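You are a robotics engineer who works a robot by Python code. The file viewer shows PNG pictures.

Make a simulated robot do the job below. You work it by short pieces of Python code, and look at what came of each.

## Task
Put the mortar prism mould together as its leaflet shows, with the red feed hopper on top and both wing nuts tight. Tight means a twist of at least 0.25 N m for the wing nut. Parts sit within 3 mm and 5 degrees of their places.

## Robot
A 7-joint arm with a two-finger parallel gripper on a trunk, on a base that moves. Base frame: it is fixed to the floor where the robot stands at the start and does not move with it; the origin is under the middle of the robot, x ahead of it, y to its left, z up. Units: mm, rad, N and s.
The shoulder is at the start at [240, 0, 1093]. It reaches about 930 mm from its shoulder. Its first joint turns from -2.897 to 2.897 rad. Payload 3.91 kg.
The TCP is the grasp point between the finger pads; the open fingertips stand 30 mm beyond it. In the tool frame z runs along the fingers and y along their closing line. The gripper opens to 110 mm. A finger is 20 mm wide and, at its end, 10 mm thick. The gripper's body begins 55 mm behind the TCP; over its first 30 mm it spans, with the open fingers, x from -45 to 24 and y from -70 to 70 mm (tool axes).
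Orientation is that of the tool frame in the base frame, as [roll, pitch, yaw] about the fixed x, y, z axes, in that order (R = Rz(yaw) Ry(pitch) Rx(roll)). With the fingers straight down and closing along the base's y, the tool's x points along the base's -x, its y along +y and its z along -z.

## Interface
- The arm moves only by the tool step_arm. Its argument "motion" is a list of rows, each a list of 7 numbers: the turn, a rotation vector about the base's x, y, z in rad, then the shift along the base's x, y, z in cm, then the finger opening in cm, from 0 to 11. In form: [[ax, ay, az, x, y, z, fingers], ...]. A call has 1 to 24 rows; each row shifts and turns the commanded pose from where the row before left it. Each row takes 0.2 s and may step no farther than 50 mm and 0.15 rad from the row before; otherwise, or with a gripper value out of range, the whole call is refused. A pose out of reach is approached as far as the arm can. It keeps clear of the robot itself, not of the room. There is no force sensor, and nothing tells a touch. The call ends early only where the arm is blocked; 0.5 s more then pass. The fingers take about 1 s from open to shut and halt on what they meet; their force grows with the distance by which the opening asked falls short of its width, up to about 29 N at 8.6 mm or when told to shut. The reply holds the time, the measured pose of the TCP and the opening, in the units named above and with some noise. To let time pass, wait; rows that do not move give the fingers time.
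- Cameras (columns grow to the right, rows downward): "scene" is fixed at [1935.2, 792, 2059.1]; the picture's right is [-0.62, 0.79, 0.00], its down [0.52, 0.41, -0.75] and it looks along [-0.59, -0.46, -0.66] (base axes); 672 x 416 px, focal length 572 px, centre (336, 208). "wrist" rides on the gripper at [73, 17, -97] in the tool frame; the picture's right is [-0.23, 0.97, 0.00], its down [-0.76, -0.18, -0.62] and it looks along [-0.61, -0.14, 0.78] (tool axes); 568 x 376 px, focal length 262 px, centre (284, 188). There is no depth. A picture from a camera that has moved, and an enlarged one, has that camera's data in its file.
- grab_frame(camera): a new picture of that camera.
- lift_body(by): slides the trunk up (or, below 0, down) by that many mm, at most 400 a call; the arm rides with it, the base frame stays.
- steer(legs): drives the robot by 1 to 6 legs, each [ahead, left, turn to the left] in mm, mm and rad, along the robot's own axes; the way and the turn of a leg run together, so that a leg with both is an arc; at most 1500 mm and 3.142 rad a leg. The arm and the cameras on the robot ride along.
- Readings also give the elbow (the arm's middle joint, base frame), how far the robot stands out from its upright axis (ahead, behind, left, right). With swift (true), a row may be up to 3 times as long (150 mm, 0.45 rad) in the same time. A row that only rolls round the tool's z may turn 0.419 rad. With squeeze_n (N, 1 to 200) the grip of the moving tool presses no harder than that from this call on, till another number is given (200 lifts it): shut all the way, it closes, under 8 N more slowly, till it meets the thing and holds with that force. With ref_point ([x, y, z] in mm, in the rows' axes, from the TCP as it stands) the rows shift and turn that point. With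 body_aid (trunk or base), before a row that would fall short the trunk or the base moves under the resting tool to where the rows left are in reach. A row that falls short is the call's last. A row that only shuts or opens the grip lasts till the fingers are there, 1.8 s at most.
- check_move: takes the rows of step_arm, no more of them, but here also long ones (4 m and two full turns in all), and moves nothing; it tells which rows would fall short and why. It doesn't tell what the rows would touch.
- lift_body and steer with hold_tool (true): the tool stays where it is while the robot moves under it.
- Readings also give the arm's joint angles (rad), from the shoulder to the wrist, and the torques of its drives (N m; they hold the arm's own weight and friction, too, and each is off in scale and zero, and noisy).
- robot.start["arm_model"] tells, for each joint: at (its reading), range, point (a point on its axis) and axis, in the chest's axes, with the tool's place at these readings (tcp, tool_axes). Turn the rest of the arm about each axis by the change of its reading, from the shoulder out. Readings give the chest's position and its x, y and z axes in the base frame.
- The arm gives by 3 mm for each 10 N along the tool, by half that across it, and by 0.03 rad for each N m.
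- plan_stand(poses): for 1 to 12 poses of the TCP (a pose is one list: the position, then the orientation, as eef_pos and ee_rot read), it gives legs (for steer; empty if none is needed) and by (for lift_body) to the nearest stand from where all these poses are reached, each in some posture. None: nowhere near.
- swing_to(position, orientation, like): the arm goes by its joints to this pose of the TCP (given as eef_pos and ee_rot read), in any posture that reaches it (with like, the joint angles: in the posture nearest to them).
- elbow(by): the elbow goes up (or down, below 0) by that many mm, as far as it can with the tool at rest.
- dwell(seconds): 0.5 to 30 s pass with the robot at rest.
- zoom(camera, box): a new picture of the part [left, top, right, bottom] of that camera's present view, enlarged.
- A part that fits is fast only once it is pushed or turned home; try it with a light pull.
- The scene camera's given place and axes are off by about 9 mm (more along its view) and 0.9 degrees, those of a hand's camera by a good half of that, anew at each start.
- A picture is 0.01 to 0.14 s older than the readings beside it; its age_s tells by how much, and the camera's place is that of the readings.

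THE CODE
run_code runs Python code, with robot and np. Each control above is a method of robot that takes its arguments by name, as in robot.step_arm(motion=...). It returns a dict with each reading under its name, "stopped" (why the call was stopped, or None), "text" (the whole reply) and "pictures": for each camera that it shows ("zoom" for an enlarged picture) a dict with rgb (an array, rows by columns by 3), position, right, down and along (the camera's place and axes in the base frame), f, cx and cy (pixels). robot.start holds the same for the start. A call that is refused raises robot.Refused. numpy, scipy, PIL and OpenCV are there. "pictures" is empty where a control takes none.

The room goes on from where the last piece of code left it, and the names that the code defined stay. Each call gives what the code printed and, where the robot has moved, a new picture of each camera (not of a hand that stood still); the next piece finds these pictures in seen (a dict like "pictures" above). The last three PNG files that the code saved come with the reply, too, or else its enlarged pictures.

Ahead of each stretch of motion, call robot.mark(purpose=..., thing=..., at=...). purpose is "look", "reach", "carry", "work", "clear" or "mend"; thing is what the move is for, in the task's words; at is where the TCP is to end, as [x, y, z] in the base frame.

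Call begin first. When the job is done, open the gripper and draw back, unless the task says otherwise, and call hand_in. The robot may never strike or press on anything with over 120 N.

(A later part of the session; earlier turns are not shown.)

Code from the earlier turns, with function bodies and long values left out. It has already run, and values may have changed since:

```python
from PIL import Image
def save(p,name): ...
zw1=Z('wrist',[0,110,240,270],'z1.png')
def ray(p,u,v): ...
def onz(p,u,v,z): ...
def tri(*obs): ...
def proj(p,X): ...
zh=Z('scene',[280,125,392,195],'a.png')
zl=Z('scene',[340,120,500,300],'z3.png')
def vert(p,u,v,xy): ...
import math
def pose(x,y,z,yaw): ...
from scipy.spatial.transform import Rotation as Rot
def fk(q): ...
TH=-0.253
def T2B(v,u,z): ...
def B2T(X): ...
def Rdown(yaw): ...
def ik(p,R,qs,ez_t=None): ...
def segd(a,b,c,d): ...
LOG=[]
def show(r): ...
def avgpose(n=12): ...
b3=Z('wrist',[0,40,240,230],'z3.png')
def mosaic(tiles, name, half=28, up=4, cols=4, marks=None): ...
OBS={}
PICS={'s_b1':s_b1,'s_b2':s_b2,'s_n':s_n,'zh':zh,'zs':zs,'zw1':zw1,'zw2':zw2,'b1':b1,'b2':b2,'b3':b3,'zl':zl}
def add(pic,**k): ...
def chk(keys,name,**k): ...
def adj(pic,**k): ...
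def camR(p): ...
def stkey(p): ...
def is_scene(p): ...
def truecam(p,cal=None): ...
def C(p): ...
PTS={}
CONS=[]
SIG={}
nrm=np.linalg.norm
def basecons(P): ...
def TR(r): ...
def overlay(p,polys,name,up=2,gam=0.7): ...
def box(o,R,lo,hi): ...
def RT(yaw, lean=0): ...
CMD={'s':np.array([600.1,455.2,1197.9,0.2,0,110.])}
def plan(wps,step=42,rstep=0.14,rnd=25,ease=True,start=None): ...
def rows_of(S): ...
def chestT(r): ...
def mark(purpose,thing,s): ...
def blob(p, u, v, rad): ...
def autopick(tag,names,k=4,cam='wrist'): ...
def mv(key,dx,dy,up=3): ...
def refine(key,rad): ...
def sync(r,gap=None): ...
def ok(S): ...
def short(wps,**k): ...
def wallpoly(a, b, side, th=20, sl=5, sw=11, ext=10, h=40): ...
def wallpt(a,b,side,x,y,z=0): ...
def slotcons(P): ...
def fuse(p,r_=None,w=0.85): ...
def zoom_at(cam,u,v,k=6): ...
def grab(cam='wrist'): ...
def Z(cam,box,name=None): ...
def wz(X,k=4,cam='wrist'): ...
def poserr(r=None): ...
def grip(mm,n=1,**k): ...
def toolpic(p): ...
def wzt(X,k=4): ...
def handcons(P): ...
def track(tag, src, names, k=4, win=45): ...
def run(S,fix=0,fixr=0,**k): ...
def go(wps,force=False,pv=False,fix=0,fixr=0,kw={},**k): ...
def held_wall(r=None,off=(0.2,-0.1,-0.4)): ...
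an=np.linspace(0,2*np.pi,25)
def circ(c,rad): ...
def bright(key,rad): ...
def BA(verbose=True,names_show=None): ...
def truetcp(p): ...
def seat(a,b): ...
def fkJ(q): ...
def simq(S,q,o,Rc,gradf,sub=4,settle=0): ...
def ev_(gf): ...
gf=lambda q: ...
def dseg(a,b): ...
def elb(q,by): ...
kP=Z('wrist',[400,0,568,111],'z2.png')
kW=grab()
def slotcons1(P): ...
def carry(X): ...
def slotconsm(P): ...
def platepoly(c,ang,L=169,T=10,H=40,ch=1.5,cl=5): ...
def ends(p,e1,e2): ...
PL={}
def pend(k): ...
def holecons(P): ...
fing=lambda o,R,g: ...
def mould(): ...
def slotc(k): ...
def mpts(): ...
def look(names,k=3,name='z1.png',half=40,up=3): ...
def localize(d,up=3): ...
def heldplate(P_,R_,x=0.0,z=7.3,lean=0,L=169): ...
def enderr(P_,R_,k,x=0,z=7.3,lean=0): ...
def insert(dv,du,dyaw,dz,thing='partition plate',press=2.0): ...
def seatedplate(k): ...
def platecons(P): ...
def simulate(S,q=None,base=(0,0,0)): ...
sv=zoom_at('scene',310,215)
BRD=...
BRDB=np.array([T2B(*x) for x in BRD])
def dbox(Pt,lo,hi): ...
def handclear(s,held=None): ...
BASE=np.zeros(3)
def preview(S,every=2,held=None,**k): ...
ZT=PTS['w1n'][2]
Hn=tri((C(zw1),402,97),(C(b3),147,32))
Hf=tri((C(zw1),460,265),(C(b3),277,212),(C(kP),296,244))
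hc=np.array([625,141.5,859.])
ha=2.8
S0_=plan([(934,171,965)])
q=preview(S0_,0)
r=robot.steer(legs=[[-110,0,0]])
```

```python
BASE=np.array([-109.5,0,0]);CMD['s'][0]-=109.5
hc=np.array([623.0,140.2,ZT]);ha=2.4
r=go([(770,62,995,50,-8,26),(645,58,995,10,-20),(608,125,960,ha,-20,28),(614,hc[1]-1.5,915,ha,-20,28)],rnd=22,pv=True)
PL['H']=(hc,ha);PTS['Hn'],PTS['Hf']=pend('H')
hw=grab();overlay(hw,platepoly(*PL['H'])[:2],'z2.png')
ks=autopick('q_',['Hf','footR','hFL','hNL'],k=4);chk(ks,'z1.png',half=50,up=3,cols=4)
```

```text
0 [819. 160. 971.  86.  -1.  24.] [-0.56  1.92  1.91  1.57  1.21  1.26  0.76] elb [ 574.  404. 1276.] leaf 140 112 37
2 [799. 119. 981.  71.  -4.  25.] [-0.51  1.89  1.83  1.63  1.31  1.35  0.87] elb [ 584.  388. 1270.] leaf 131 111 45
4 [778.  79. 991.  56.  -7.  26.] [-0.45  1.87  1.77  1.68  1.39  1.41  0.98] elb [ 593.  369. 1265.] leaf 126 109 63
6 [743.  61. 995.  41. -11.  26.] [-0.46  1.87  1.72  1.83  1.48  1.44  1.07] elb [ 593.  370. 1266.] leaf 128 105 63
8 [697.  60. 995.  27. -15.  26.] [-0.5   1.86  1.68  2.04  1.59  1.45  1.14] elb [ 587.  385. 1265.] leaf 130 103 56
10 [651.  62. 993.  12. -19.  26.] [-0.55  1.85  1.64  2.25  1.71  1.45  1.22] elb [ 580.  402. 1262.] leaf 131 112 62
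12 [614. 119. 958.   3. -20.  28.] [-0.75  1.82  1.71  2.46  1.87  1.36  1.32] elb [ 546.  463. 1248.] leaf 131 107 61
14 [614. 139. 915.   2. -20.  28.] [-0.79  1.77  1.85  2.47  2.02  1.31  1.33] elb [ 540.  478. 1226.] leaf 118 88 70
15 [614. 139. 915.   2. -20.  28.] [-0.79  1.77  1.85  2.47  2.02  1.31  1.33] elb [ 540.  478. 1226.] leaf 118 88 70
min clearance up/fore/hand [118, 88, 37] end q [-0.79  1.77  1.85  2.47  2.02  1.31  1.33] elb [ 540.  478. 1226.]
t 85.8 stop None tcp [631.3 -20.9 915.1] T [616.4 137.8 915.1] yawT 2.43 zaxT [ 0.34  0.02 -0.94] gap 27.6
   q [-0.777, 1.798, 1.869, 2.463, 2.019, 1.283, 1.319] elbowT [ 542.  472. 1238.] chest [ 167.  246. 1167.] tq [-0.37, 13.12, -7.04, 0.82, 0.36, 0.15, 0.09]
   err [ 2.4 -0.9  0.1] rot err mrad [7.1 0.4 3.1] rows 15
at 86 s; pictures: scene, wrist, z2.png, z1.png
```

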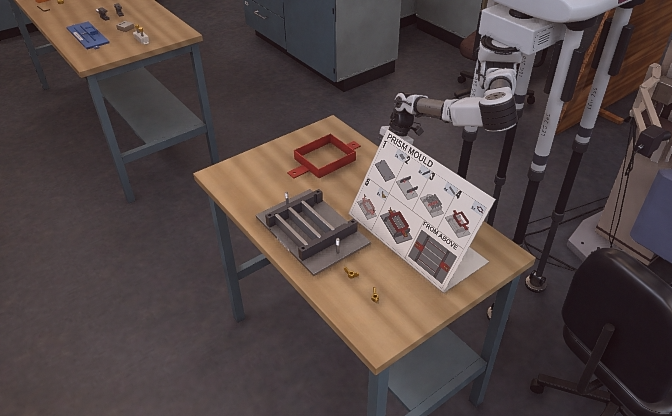

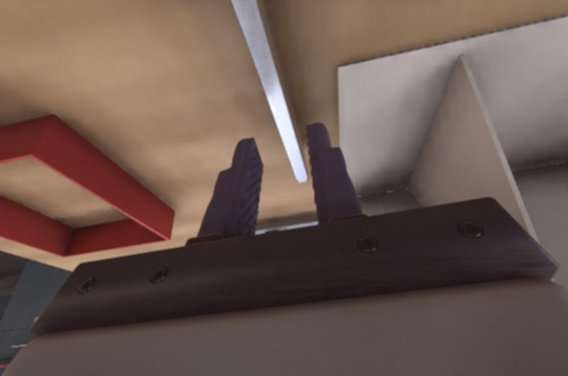

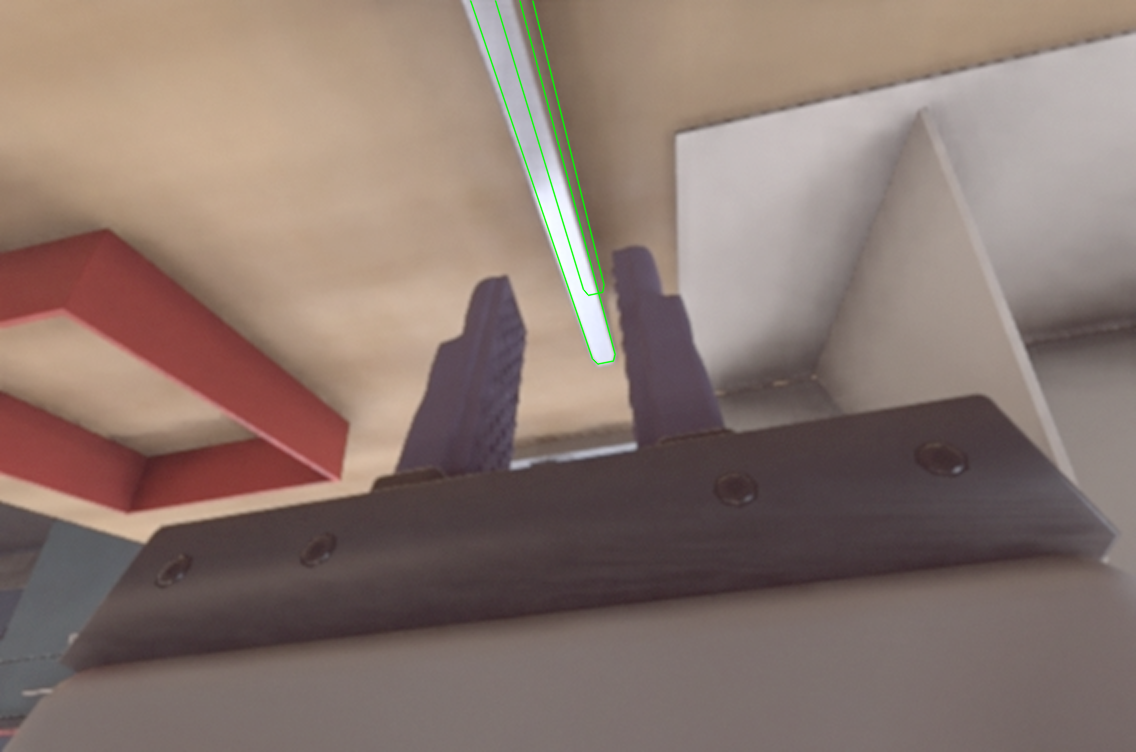

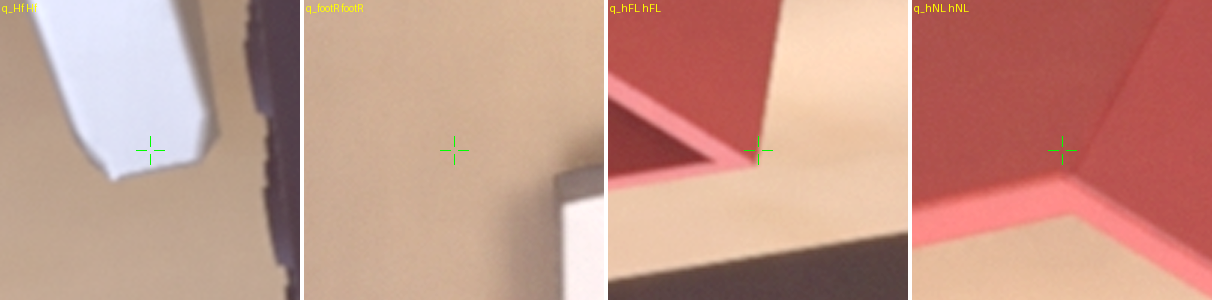

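```python
k_=('q_footR','footR');mv(k_,107,53);uvf=OBS.pop(k_);pf=PICS['q_footR']
mv(('q_Hf','Hf'),7,20);mv(('q_hFL','hFL'),-1,15);mv(('q_hNL','hNL'),0,25)
for nm,p_ in dict(kP=kP).items(): PICS[nm]=p_
add('zw1',Hn=(402,97),Hf=(460,265));add('b3',Hn=(147,32),Hf=(277,212));add('kP',Hf=(296,244))
for k in (('zw1','Hn'),('zw1','Hf'),('b3','Hn'),('b3','Hf'),('kP','Hf')): SIG[k]=2
SIG['Hf']=1
def hcons(P): return np.array([(P[k][2]-P['w1n'][2])/.2 for k in('Hn','Hf')]+[(nrm(P['Hn']-P['Hf'])-166.2)/.3])
CONS.append(hcons)
s=BA(names_show=['Hn','Hf','footR','hNL','hFL','hNR','hFR','hn','hf']);MPT=mpts();mc,ma=mould();print(mc,ma)
print('foot now',B2T(onz(C(pf),*uvf,PTS['footR'][2])))
P_,R_=truetcp(pf);off=B2T(P_)-CMD['s'][:3];print('off',off)
c_=C(hw)
for uv in ((463/2,0),(512/2,0),(527/2,180/2),(565/2,180/2)): print(B2T(onz(c_,*uv,PTS['w1n'][2])))
sN=grab('scene');ln=Z('scene',[340,120,500,300]);
Image.fromarray(((np.asarray(ln['rgb']).astype(float)+np.asarray(zl['rgb']))/2).astype('uint8')).save('z1.png')
```

```text
cost 42.4 n 122
wrist [ 2.08  4.19 -3.37] [ 6.1  -9.31  3.84] sd [0.27 1.12 1.41] [1.06 0.9  0.95]
scene [6.1  2.45 2.34] [-1.96 -6.42 11.45]
Hn [540.13 136.58 860.15] sd [0.58 1.2  1.75]
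Hf [706.15 143.78 860.11] sd [0.52 0.46 1.73]
footR [625.14 176.39 822.92] sd [0.68 0.78 1.8 ]
hNL [617.72 -28.94 859.73] sd [0.5  0.54 1.73]
hFL [784.65 -26.25 859.68] sd [0.62 0.61 1.75]
hNR [ 620.22 -176.21  859.69] sd [0.76 0.84 1.74]
hFR [ 787.67 -173.12  859.68] sd [0.73 0.8  1.75]
hn [ 567.61 -103.68  825.83] sd [0.55 0.63 1.77]
hf [837.34 -99.24 825.83] sd [0.51 0.53 1.76]
[958.17 173.55 874.91] -0.31144263805862077
foot now [628.45 182.07 822.92]
off [ 2.28 -0.85 -1.14]
[560.52 131.22 860.15]
[562.68 141.12 860.15]
[606.16 133.36 860.15]
[608.74 143.75 860.15]
at 86 s; pictures: z1.png
```

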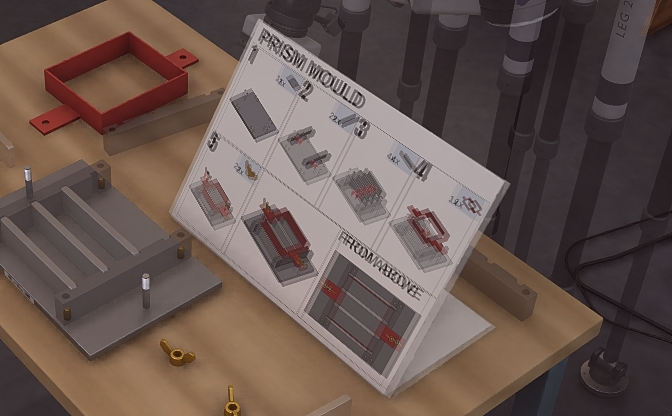

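```python
BRD=np.array([[670-7*b+(819-668)*a,178+428*b,1084+(820-1084)*a] for a in np.linspace(0,1,40) for b in np.r_[np.linspace(0,1,44)]]);BRDB=np.array([T2B(*x) for x in BRD])
ZT=PTS['w1n'][2];PL['H']=(np.array([623.1,139.4,ZT]),3.0)
r=go([(615.3,139.9,ZT+8,2.9,-20,24)],step=20,pv=True)
r=grip(0)
MPT['footN']=onz(C(pf),*uvf,PTS['footR'][2]);MPT['hNL']=PTS['hNL'];MPT['hFL']=PTS['hFL']
look(['footN','hNL','hFL'],k=4,half=50)
```

```text
0 [614. 139. 906.   2. -20.  27.] [-0.78  1.79  1.89  2.47  2.04  1.28  1.31] elb [ 543.  473. 1231.] leaf 117 87 76
2 [615. 140. 875.   3. -20.  25.] [-0.75  1.73  1.98  2.44  2.14  1.27  1.28] elb [ 550.  469. 1209.] leaf 99 69 75
4 [615. 140. 868.   3. -20.  24.] [-0.75  1.72  1.99  2.43  2.16  1.27  1.27] elb [ 552.  468. 1204.] leaf 96 65 76
min clearance up/fore/hand [96, 65, 74] end q [-0.75  1.72  1.99  2.43  2.16  1.27  1.27] elb [ 552.  468. 1204.]
t 87.1 stop None tcp [632.6 -17.7 868. ] T [616.9 141.2 868. ] yawT 2.95 zaxT [ 0.34  0.03 -0.94] gap 24.3
   q [-0.742, 1.724, 2.0, 2.423, 2.159, 1.265, 1.274] elbowT [ 554.  466. 1206.] chest [ 167.  245. 1167.] tq [-0.65, 13.46, -6.9, 1.86, 0.48, 0.19, 0.06]
   err [ 1.6  1.3 -0.1] rot err mrad [8.1 0.5 3.7] rows 4
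t 87.8 stop None tcp [632.5 -18.1 868.2] T [616.9 140.8 868.2] yawT 2.89 zaxT [ 0.34  0.02 -0.94] gap 9.9
   q [-0.744, 1.723, 2.0, 2.424, 2.161, 1.264, 1.274] elbowT [ 551.  468. 1206.] chest [ 167.  245. 1167.] tq [-0.96, 13.27, -6.55, 2.12, 0.3, 0.52, 0.02]
at 88 s; pictures: scene, wrist, z1.png
```

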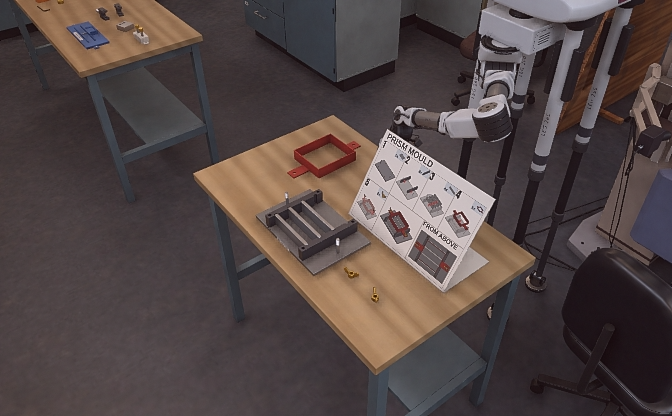

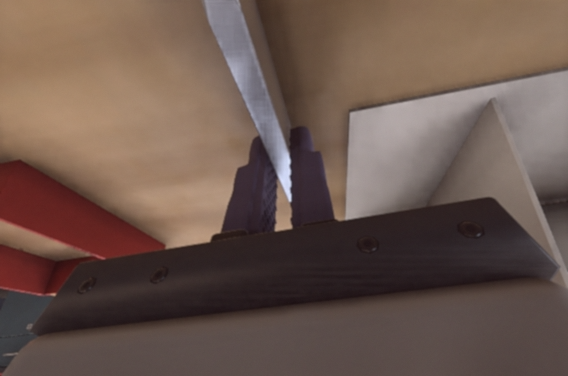

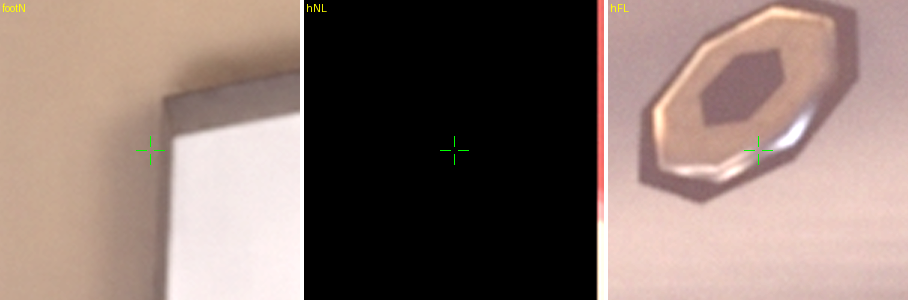

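```python
Pg,Rg=localize(dict(footN=(24,-15)))
Rl=Rg@Rot.from_rotvec([0,math.radians(20),0]).as_matrix()
inh=Rl.T@(T2B(*PL['H'][0])-Pg);print(inh);xo,zo=inh[0],inh[2]
hz=Z('wrist',[170,0,312,94]);overlay(hz,heldplate(Pg,Rg,xo,zo,-20,L=166.2),'z1.png')
t=slotc(1);s_=CMD['s']
WP=[(s_[0],s_[1]-4,925),(625,60,975,8),(790,30,985,35),(900,90,975,80),(t[0]-1.5,t[1]+xo,955,90+ma),(t[0]-1.5,t[1]+xo,t[2]+40+zo+4.5)]
S=plan(WP,rnd=20);preview(S,2,held=([xo-85,-5,zo],[xo+85,5,zo+40]));print(ok(S))
```

```text
res [-0.2  0.1  0.2 -1.3  0.2 -0.2 -0.1 -0.2]
true tcp [617.53 139.65 868.39] off [ 2.23 -0.25  0.24] rot [5.94 0.32 2.06]
[-5.55 -0.59  8.23]
0 [615. 138. 890.   3. -20.   0.] [-0.76  1.76  1.93  2.45  2.09  1.27  1.29] elb [ 548.  469. 1220.] leaf 107 78 74
2 [621.  95. 952.   6. -20.   0.] [-0.65  1.83  1.74  2.4   1.86  1.36  1.24] elb [ 566.  433. 1251.] leaf 121 100 76
4 [670.  52. 978.  15. -20.   0.] [-0.5   1.83  1.7   2.17  1.75  1.45  1.18] elb [ 590.  385. 1254.] leaf 117 96 73
6 [748.  38. 982.  28. -20.   0.] [-0.39  1.81  1.73  1.87  1.71  1.49  1.16] elb [ 605.  350. 1245.] leaf 104 88 87
8 [809.  41. 983.  43. -20.   0.] [-0.3   1.79  1.75  1.6   1.67  1.54  1.1 ] elb [ 615.  320. 1235.] leaf 91 85 111
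10 [847.  61. 980.  58. -20.   0.] [-0.25  1.76  1.78  1.4   1.64  1.59  1.  ] elb [ 620.  305. 1225.] leaf 80 84 119
12 [884.  81. 976.  73. -20.   0.] [-0.19  1.73  1.81  1.17  1.6   1.63  0.91] elb [ 624.  282. 1214.] leaf 68 82 124
14 [888. 140. 961.  86. -20.   0.] [-0.27  1.73  1.84  1.16  1.56  1.63  0.78] elb [ 621.  312. 1211.] leaf 64 77 100
16 [882. 168. 928.  90. -20.   0.] [-0.33  1.69  1.87  1.21  1.58  1.59  0.72] elb [ 618.  334. 1197.] leaf 50 58 73
17 [882. 168. 928.  90. -20.   0.] [-0.33  1.69  1.87  1.21  1.58  1.59  0.72] elb [ 618.  334. 1197.] leaf 50 58 73
min clearance up/fore/hand [50, 58, 65] end q [-0.33  1.69  1.87  1.21  1.58  1.59  0.72] elb [ 618.  334. 1197.]
every row is in reach
at 88 s; pictures: scene, wrist, z1.png
```

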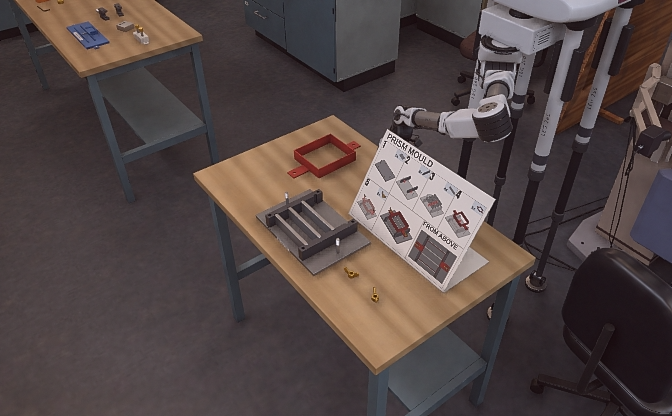

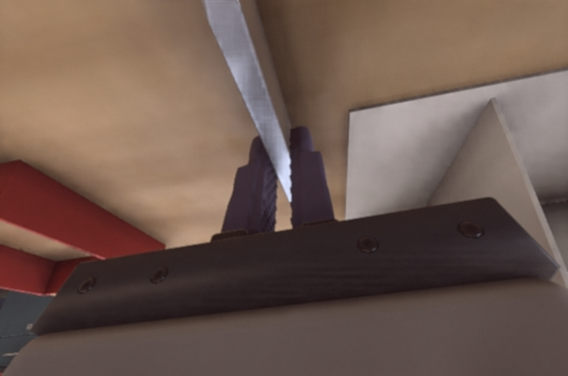

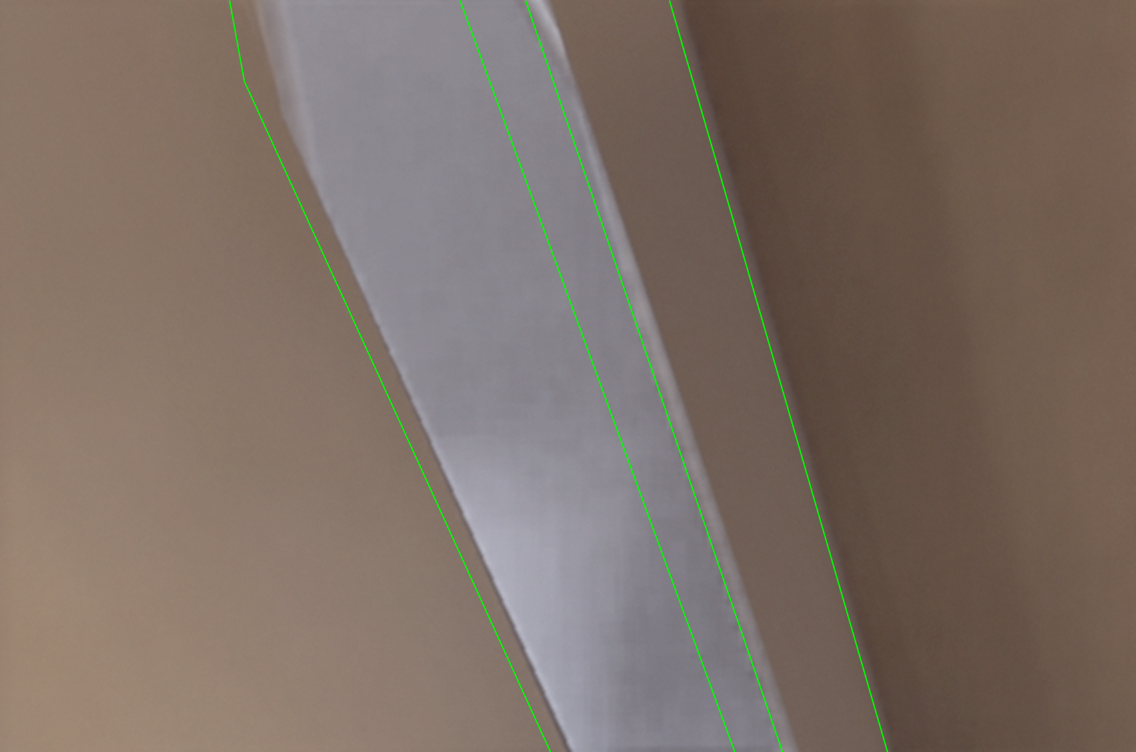

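```python
mark('carry','fourth partition plate',(t[0],t[1]+xo,883))
r=run(S)
look(['Rco','Rdo','Reo','Rfo','Rgo','Rho','RNo','Rao'])
sv=zoom_at('scene',322,210);overlay(sv,heldplate(*TR(LOG[-1]),x=xo,z=zo,lean=-20),'z3.png')
preview(plan([(CMD['s'][0],CMD['s'][1],881)],step=10),0);
```

```text
t 91.8 stop None tcp [897.4 -56.5 926.8] T [883.  169.9 926.8] yawT 89.42 zaxT [-0.01  0.34 -0.94] gap 9.6
   q [-0.33, 1.672, 1.859, 1.19, 1.597, 1.607, 0.74] elbowT [ 617.  335. 1194.] chest [ 168.  247. 1167.] tq [-0.49, 25.71, -9.24, -1.05, 0.59, 0.71, 0.08]
   err [ 1.3  1.5 -0.8] rot err mrad [ 3.   9.  -1.5] rows 17
min clearance up/fore/hand [22, 26, 50] end q [-0.32  1.61  1.9   1.18  1.64  1.55  0.72] elb [ 620.  330. 1168.]
at 92 s; pictures: scene, wrist, z1.png, z3.png
```

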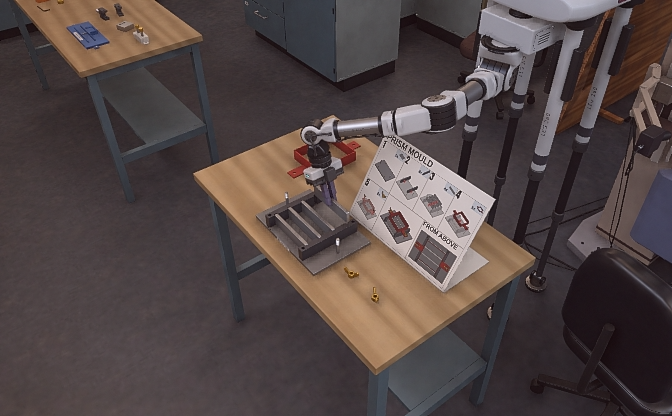

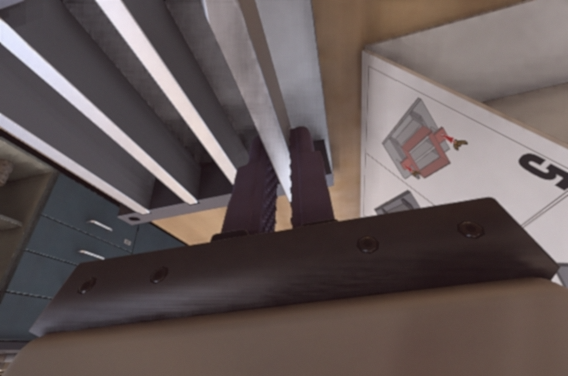

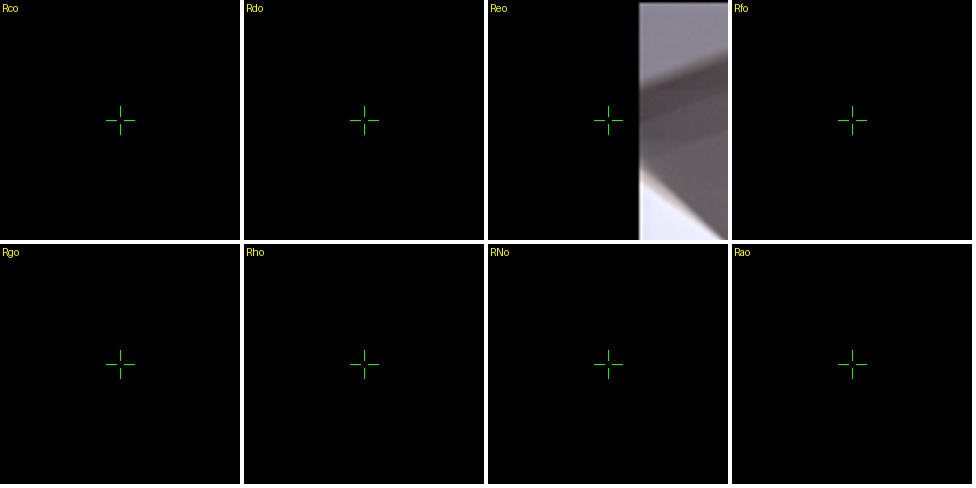

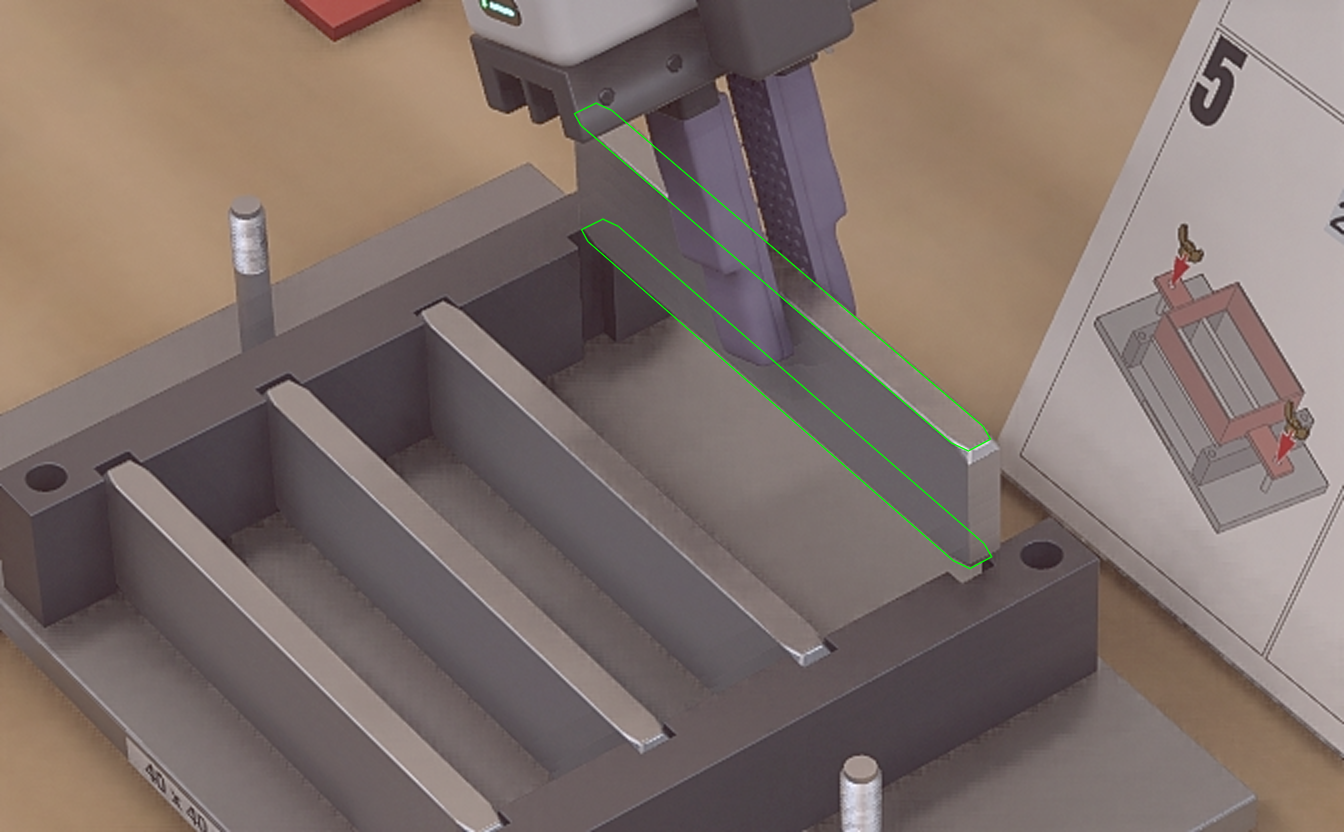

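```python
r=robot.elbow(by=45);show(r);print(B2T(poserr()[0]))
preview(plan([(CMD['s'][0],CMD['s'][1],881)],step=10),0)
MPT['LFb']=wallpt(PTS['hNL_'],PTS['hFL_'],-1,102,-10);MPT['LNb']=wallpt(PTS['hNL_'],PTS['hFL_'],-1,-102,-10)
look(['hFL_','LFo','LFb','LNo','LNb','Lgo','Lfo','Leo'],k=4)
sv=zoom_at('scene',322,210)
```

```text
t 92.7 stop None tcp [897.6 -56.6 926.9] T [883.2 169.9 926.9] yawT 89.42 zaxT [-0.01  0.34 -0.94] gap 9.6
   q [-0.269, 1.817, 2.098, 1.192, 1.367, 1.456, 0.754] elbowT [ 618.  312. 1239.] chest [ 168.  245. 1166.] tq [-0.79, 25.55, -8.29, -3.42, 0.65, 0.77, 0.05]
[ 1.52  1.47 -0.75]
min clearance up/fore/hand [49, 50, 50] end q [-0.27  1.71  2.06  1.18  1.47  1.44  0.72] elb [ 621.  316. 1199.]
at 93 s; pictures: scene, wrist, z1.png
```

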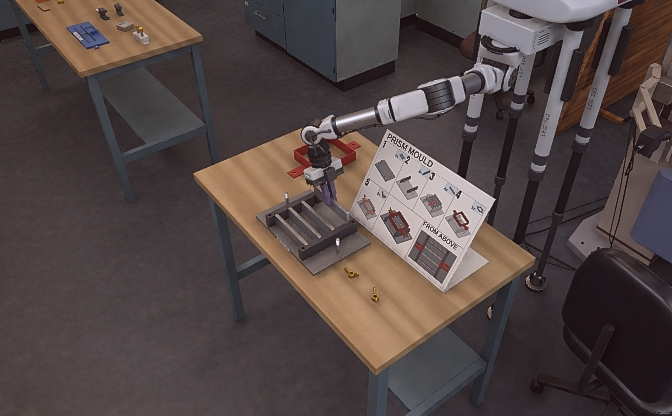

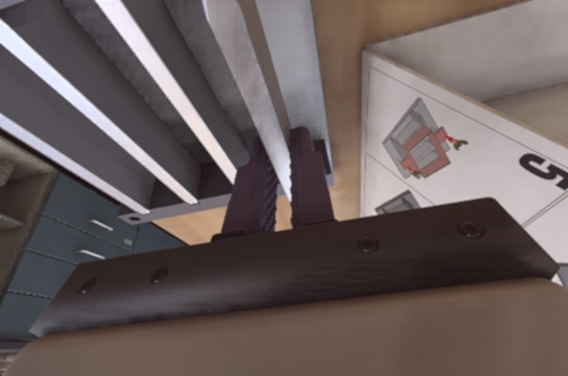

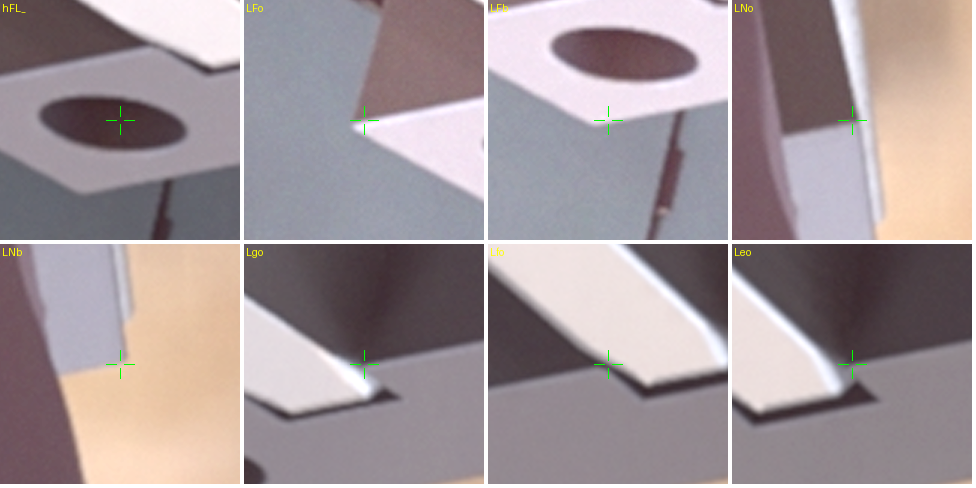

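```python
P_,R_=localize(dict(hFL_=(-7,3),LFo=(-13,5),LFb=(-12,6),LNo=(6,0),LNb=(8,-1)))
e=enderr(P_,R_,1,xo,zo,-20)
overlay(sv,heldplate(P_,R_,x=xo,z=zo,lean=-20),'z3.png')
Rl=R_@Rot.from_rotvec([0,math.radians(20),0]).as_matrix()
Ee=P_+Rl@[xo-83.1,0,zo];u,v=proj(C(sv),Ee);u2,v2=proj(C(sv),Ee+Rl@[0,0,40])
mosaic([('top',sv,u,v),('bot',sv,u2,v2)],'z1.png',half=20,up=6)
```

```text
res [-0.7  0.3  0.6 -0.3  0.8 -0.5 -0.  -0.1 -0.7  0.4  0.8  1.2 -1.2 -0.   0.5  0.1]
true tcp [883.69 171.24 926.24] off [ 2.02  2.83 -1.41] rot [ 2.58  9.78 -1.45]
right end [-0.05  3.11  2.88] left end [0.23 2.78 3.32] mean [0.09 2.94 3.1 ] yaw err -0.09441169627638855
at 93 s; pictures: z3.png, z1.png
```

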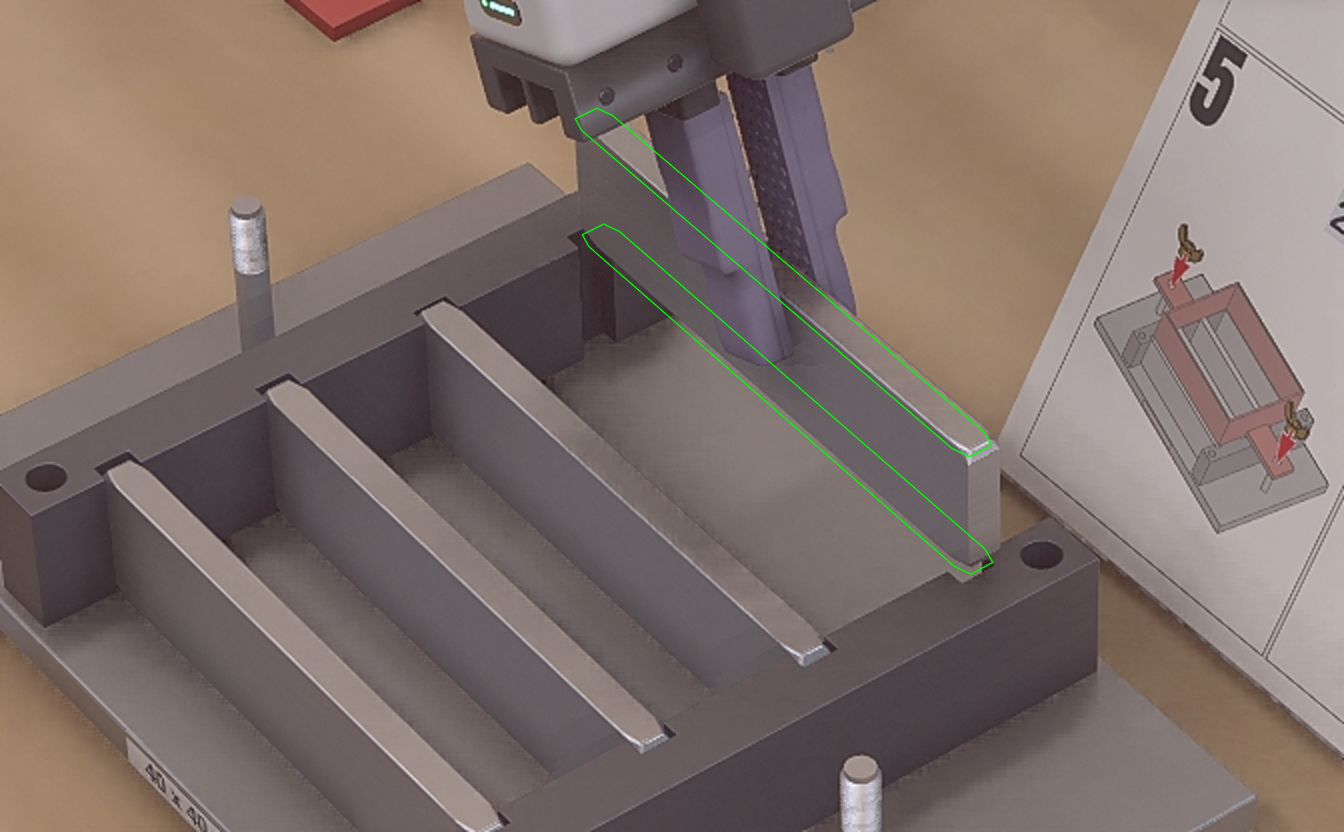

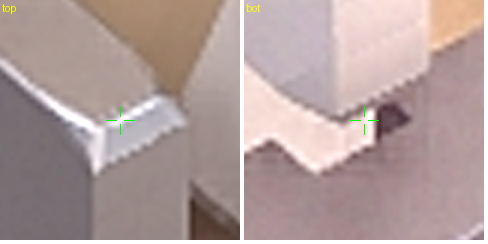

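```python
s=CMD['s'].copy();mark('work','fourth partition plate',(s[0]+.7,s[1]-2.9,s[2]-43))
r=go([(s[0]+.7,s[1]-2.9,s[2]-1.5,s[3]+.05),(s[0]+.7,s[1]-2.9,s[2]-13)],step=3.8,rnd=0,ease=False)
if poserr()[0][2]<2.2: r=go([(s[0]+.7,s[1]-2.9,s[2]-45.1)],step=10,rnd=0)
sv=zoom_at('scene',322,210);overlay(sv,seatedplate(1),'z3.png')
```

```text
t 94.6 stop None tcp [897.4 -61.3 913.4] T [884.2 165.3 913.4] yawT 89.53 zaxT [-0.    0.34 -0.94] gap 9.6
   q [-0.26, 1.794, 2.105, 1.183, 1.382, 1.44, 0.74] elbowT [ 617.  312. 1228.] chest [ 168.  245. 1166.] tq [-0.7, 24.96, -7.68, -1.85, 0.14, 1.08, 0.04]
   err [ 1.8 -0.2 -1.2] rot err mrad [-0.   5.3 -1.7] rows 4
t 96.0 stop None tcp [896.7 -59.7 883.6] T [883.1 166.7 883.6] yawT 89.64 zaxT [-0.    0.34 -0.94] gap 9.6
   q [-0.25, 1.747, 2.128, 1.169, 1.41, 1.403, 0.728] elbowT [ 621.  307. 1213.] chest [ 168.  245. 1166.] tq [0.97, 23.01, -7.44, -1.68, -0.26, 1.23, 0.16]
   err [0.7 1.1 1.1] rot err mrad [-0.1  2.4 -0.8] rows 5
at 96 s; pictures: scene, wrist, z3.png
```

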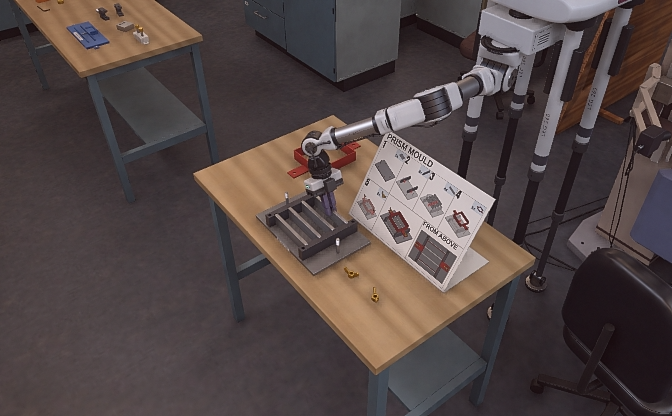

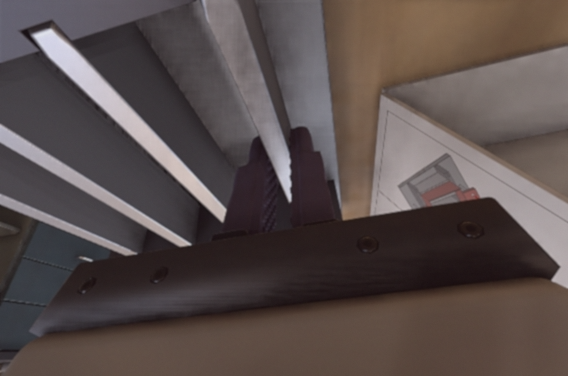

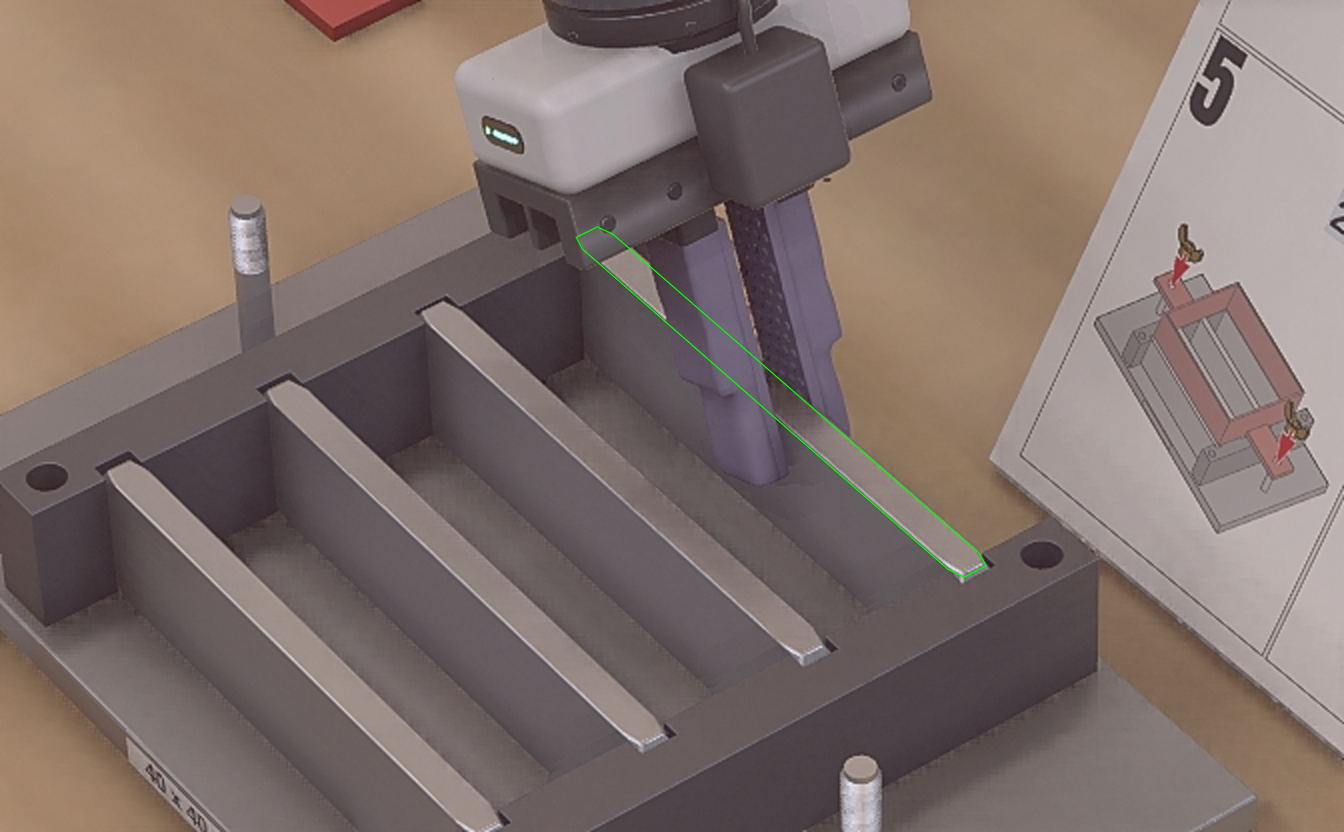

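```python
hn,hf=PTS['hn'],PTS['hf'];hcen=(hn+hf)/2;d=B2T(hf-hn);hang=math.degrees(math.atan2(d[1],d[0]));print(B2T(hcen),hang,nrm(d))
def hoppoly(c,R,L=167.6,W=147,th=3,H=34,tab=5.6):
    # c: midpoint between hole centres on tab top; R columns: along tabs, across, up
    f=lambda pts,z:np.array([c+R@[x,y,z] for x,y in pts]);rect=lambda a,b:[(-a,-b),(a,-b),(a,b),(-a,b),(-a,-b)]
    out=[f(rect(L/2,W/2),H),f(rect(L/2-th,W/2-th),H),f(rect(L/2,W/2),-tab)]
    for s_ in(1,-1):
        out+=[f([(s_*L/2,-20),(s_*155,-20),(s_*155,20),(s_*L/2,20)],0),f([(s_*135+6*math.cos(t),6*math.sin(t)) for t in an],0)]
    return out
Rh=Rot.from_rotvec([0,0,TH+math.radians(hang)]).as_matrix()
overlay(zh,hoppoly(hcen,Rh),'z1.png');overlay(kW,hoppoly(hcen,Rh),'z2.png')
gp=B2T(hcen+Rh@[0,72,0]);print(gp)
for base in ((-109.5,0,0),(0,0,0)):
  for lean in (0,10):
    st_=np.array([882,166,960,89.6,-20,24.]);q=np.array(LOG[-1]['joint angles'])
    S0_=plan([st_]);q=simulate(S0_,q=q,base=BASE)[-1][1];st_[0]+=base[0]+109.5
    S=plan([(810,20,970,40,0,24),(gp[0],gp[1],930,hang,lean,24),(gp[0],gp[1],853)],start=st_,rnd=22);print(base,lean);q=preview(S,0,q=q,base=base)
    S2=plan([(gp[0],gp[1],945),(820,-20,955,45),(886,80,955,85),(886,174,945,90),(886,174,908)],start=S[-1]);preview(S2,0,q=q,base=base,held=([-155,-146,-7],[155,2,33]))
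```

```text
[ 702.47 -101.46  825.83] 0.9437129632489294 269.7590228056964
[701.29 -29.47 825.83]
(-109.5, 0, 0) 0
min clearance up/fore/hand [30, -1, 79] end q [-0.24  1.64  1.91  1.71  1.54  1.23  1.68] elb [ 625.  303. 1179.]
min clearance up/fore/hand [43, 16, 61] end q [-0.46  1.71  1.91  1.25  1.33  1.3   0.85] elb [ 602.  380. 1202.]
(-109.5, 0, 0) 10
min clearance up/fore/hand [10, -9, 79] end q [-0.23  1.58  1.86  1.59  1.39  1.32  1.83] elb [ 626.  300. 1158.]
min clearance up/fore/hand [22, 6, 60] end q [-0.54  1.67  1.86  1.27  1.24  1.22  0.93] elb [ 592.  405. 1191.]
(0, 0, 0) 0
min clearance up/fore/hand [43, 36, 118] end q [-0.26  1.65  1.91  2.03  1.65  1.23  1.36] elb [ 733.  309. 1182.]
min clearance up/fore/hand [53, 46, 61] end q [-0.68  1.77  1.87  1.75  1.42  1.24  0.56] elb [ 674.  445. 1224.]
(0, 0, 0) 10
min clearance up/fore/hand [24, 40, 118] end q [-0.28  1.58  1.87  1.93  1.48  1.27  1.52] elb [ 732.  317. 1159.]
min clearance up/fore/hand [33, 49, 60] end q [-0.77  1.72  1.84  1.76  1.36  1.14  0.65] elb [ 657.  472. 1208.]
at 96 s; pictures: z1.png, z2.png
```

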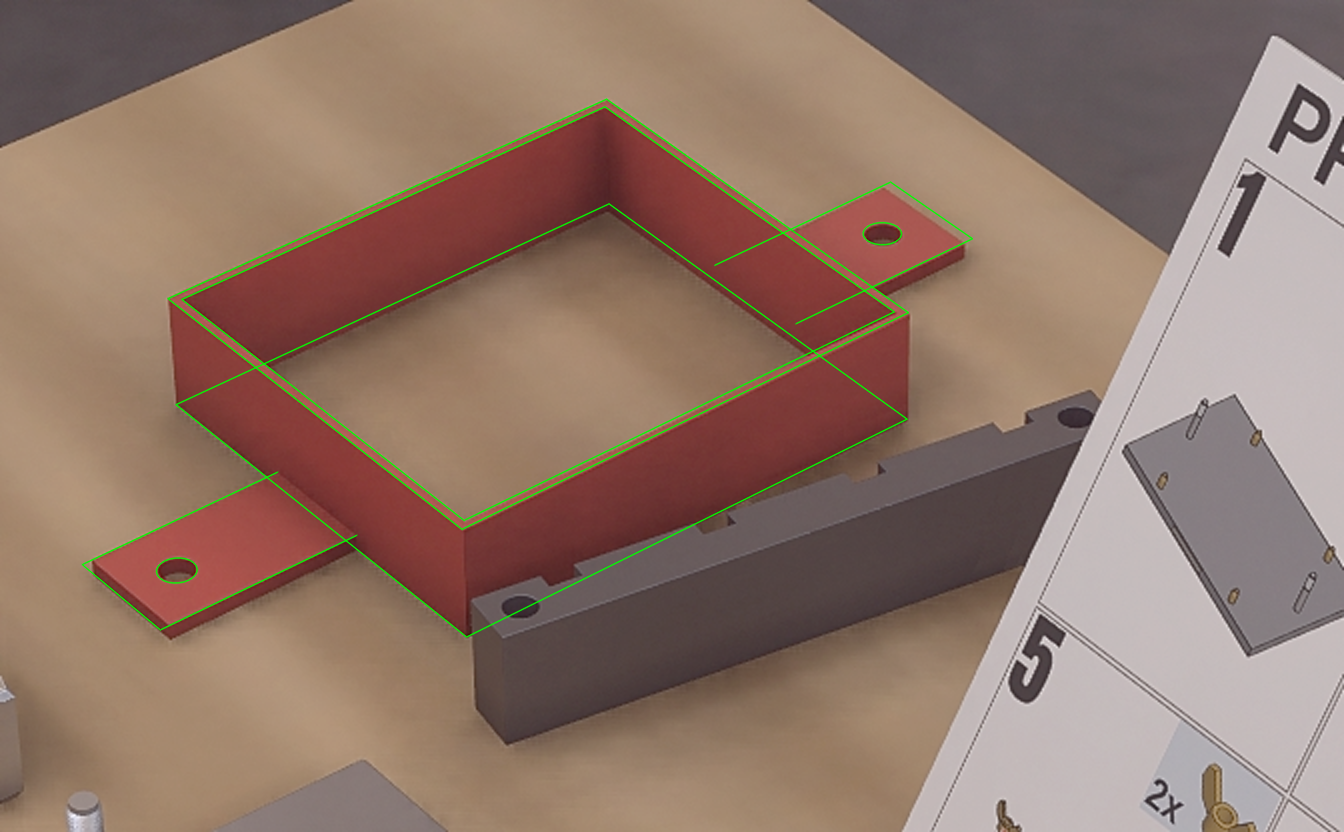

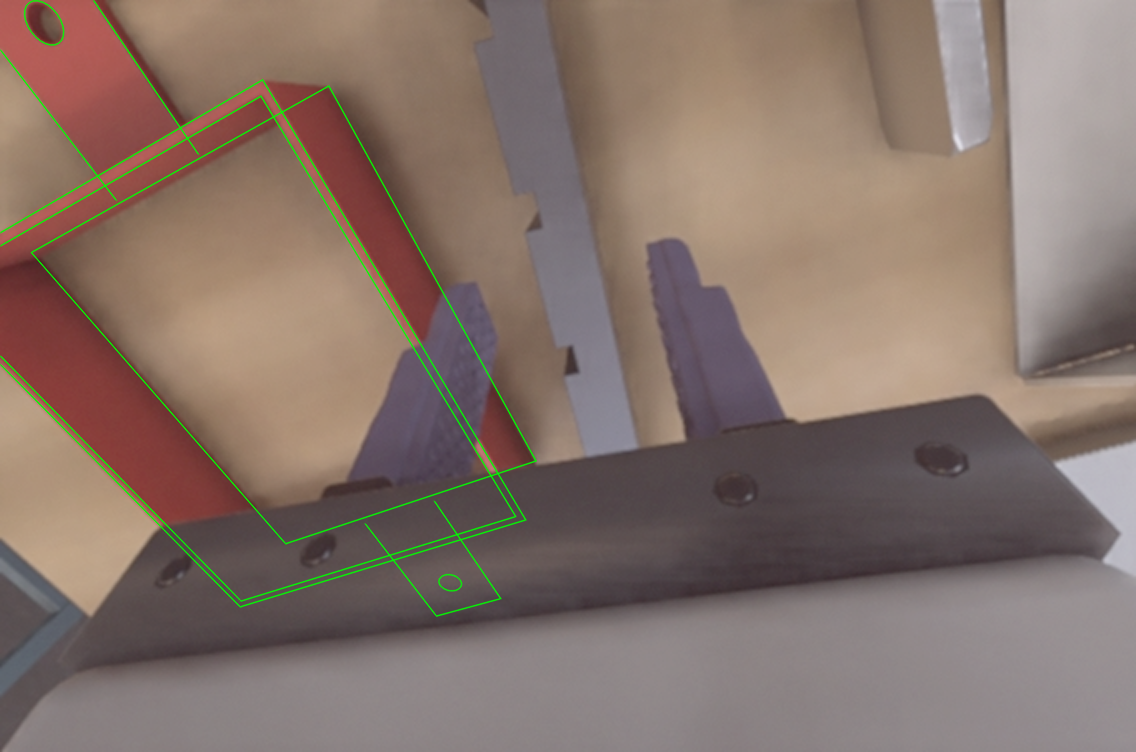

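```python
mark('clear','fourth partition plate',(872,130,965))
r=grip(24);s=CMD['s']
r=go([(s[0],s[1]-8,925,None,-20),(872,120,968,80,-12)],pv=True,rnd=15)
mark('reach','red feed hopper',(gp[0],gp[1],854))
r=robot.steer(legs=[[109,0,0]],hold_tool=True);show(r);print(r['text'],B2T(poserr()[0]),B2T(poserr()[1])*1000)
```

```text
t 97.4 stop None tcp [893.9 -58.7 883. ] T [880.1 166.9 883. ] yawT 89.64 zaxT [-0.    0.34 -0.94] gap 23.7
   q [-0.25, 1.747, 2.129, 1.173, 1.41, 1.401, 0.724] elbowT [ 620.  306. 1213.] chest [ 168.  245. 1166.] tq [-0.3, 21.97, -6.6, -2.55, 0.34, 0.47, 0.09]
0 [882. 162. 902.  90. -20.  24.] [-0.25  1.77  2.09  1.18  1.41  1.44  0.72] elb [ 620.  309. 1217.] leaf 66 68 56
2 [874. 128. 959.  82. -14.  24.] [-0.29  1.84  1.98  1.26  1.35  1.44  0.82] elb [ 612.  320. 1247.] leaf 99 101 85
4 [872. 120. 968.  80. -12.  24.] [-0.31  1.84  1.95  1.28  1.35  1.44  0.85] elb [ 611.  323. 1249.] leaf 101 105 91
min clearance up/fore/hand [66, 68, 56] end q [-0.31  1.84  1.95  1.28  1.35  1.44  0.85] elb [ 611.  323. 1249.]
t 98.7 stop None tcp [ 874.2 -100.7  968.3] T [871.6 121.3 968.3] yawT 80.13 zaxT [ 0.03  0.21 -0.98] gap 23.7
   q [-0.291, 1.871, 1.997, 1.271, 1.306, 1.415, 0.864] elbowT [ 611.  317. 1261.] chest [ 168.  245. 1167.] tq [-0.1, 21.13, -7.22, -2.54, 0.2, 0.36, 0.03]
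   err [-0.4  1.3  0.3] rot err mrad [5.3 3.6 3.3] rows 4
t 101.6 stop None tcp [ 874.1 -101.3  968.4] T [871.6 120.7 968.4] yawT 80.19 zaxT [ 0.03  0.21 -0.98] gap 23.7
   q [-0.454, 1.99, 1.948, 1.742, 1.309, 1.337, 0.583] elbowT [ 691.  367. 1303.] chest [ 276.  246. 1166.] tq [-0.06, 17.29, -7.63, -2.33, 0.24, 0.31, 0.05]
t: 101.6
eef_pos: [874.1, -101.3, 968.4]
ee_rot: [3.137, 0.213, -1.995]
finger_gap: 23.7
joint angles: [-0.454, 1.99, 1.948, 1.742, 1.309, 1.337, 0.583]
joint torques: [-0.06, 17.29, -7.63, -2.33, 0.24, 0.31, 0.05]
elbow: [760.8, 182.2, 1303.1]
trunk travel left (down, up): [-682.0, 1.0]
robot x, y, heading: [194.5, 204.4, -0.247]
stands out: [792.0, 340.0, 340.0, 340.0]
chest position: [328.7, 168.8, 1166.2]
chest axes: [[0.9697, -0.2444, 0.0004], [0.2444, 0.9697, 0.0], [-0.0004, 0.0001, 1.0]] [-0.37  0.72  0.4 ] [4.28 3.81 4.29]
at 102 s; pictures: scene, wrist
```

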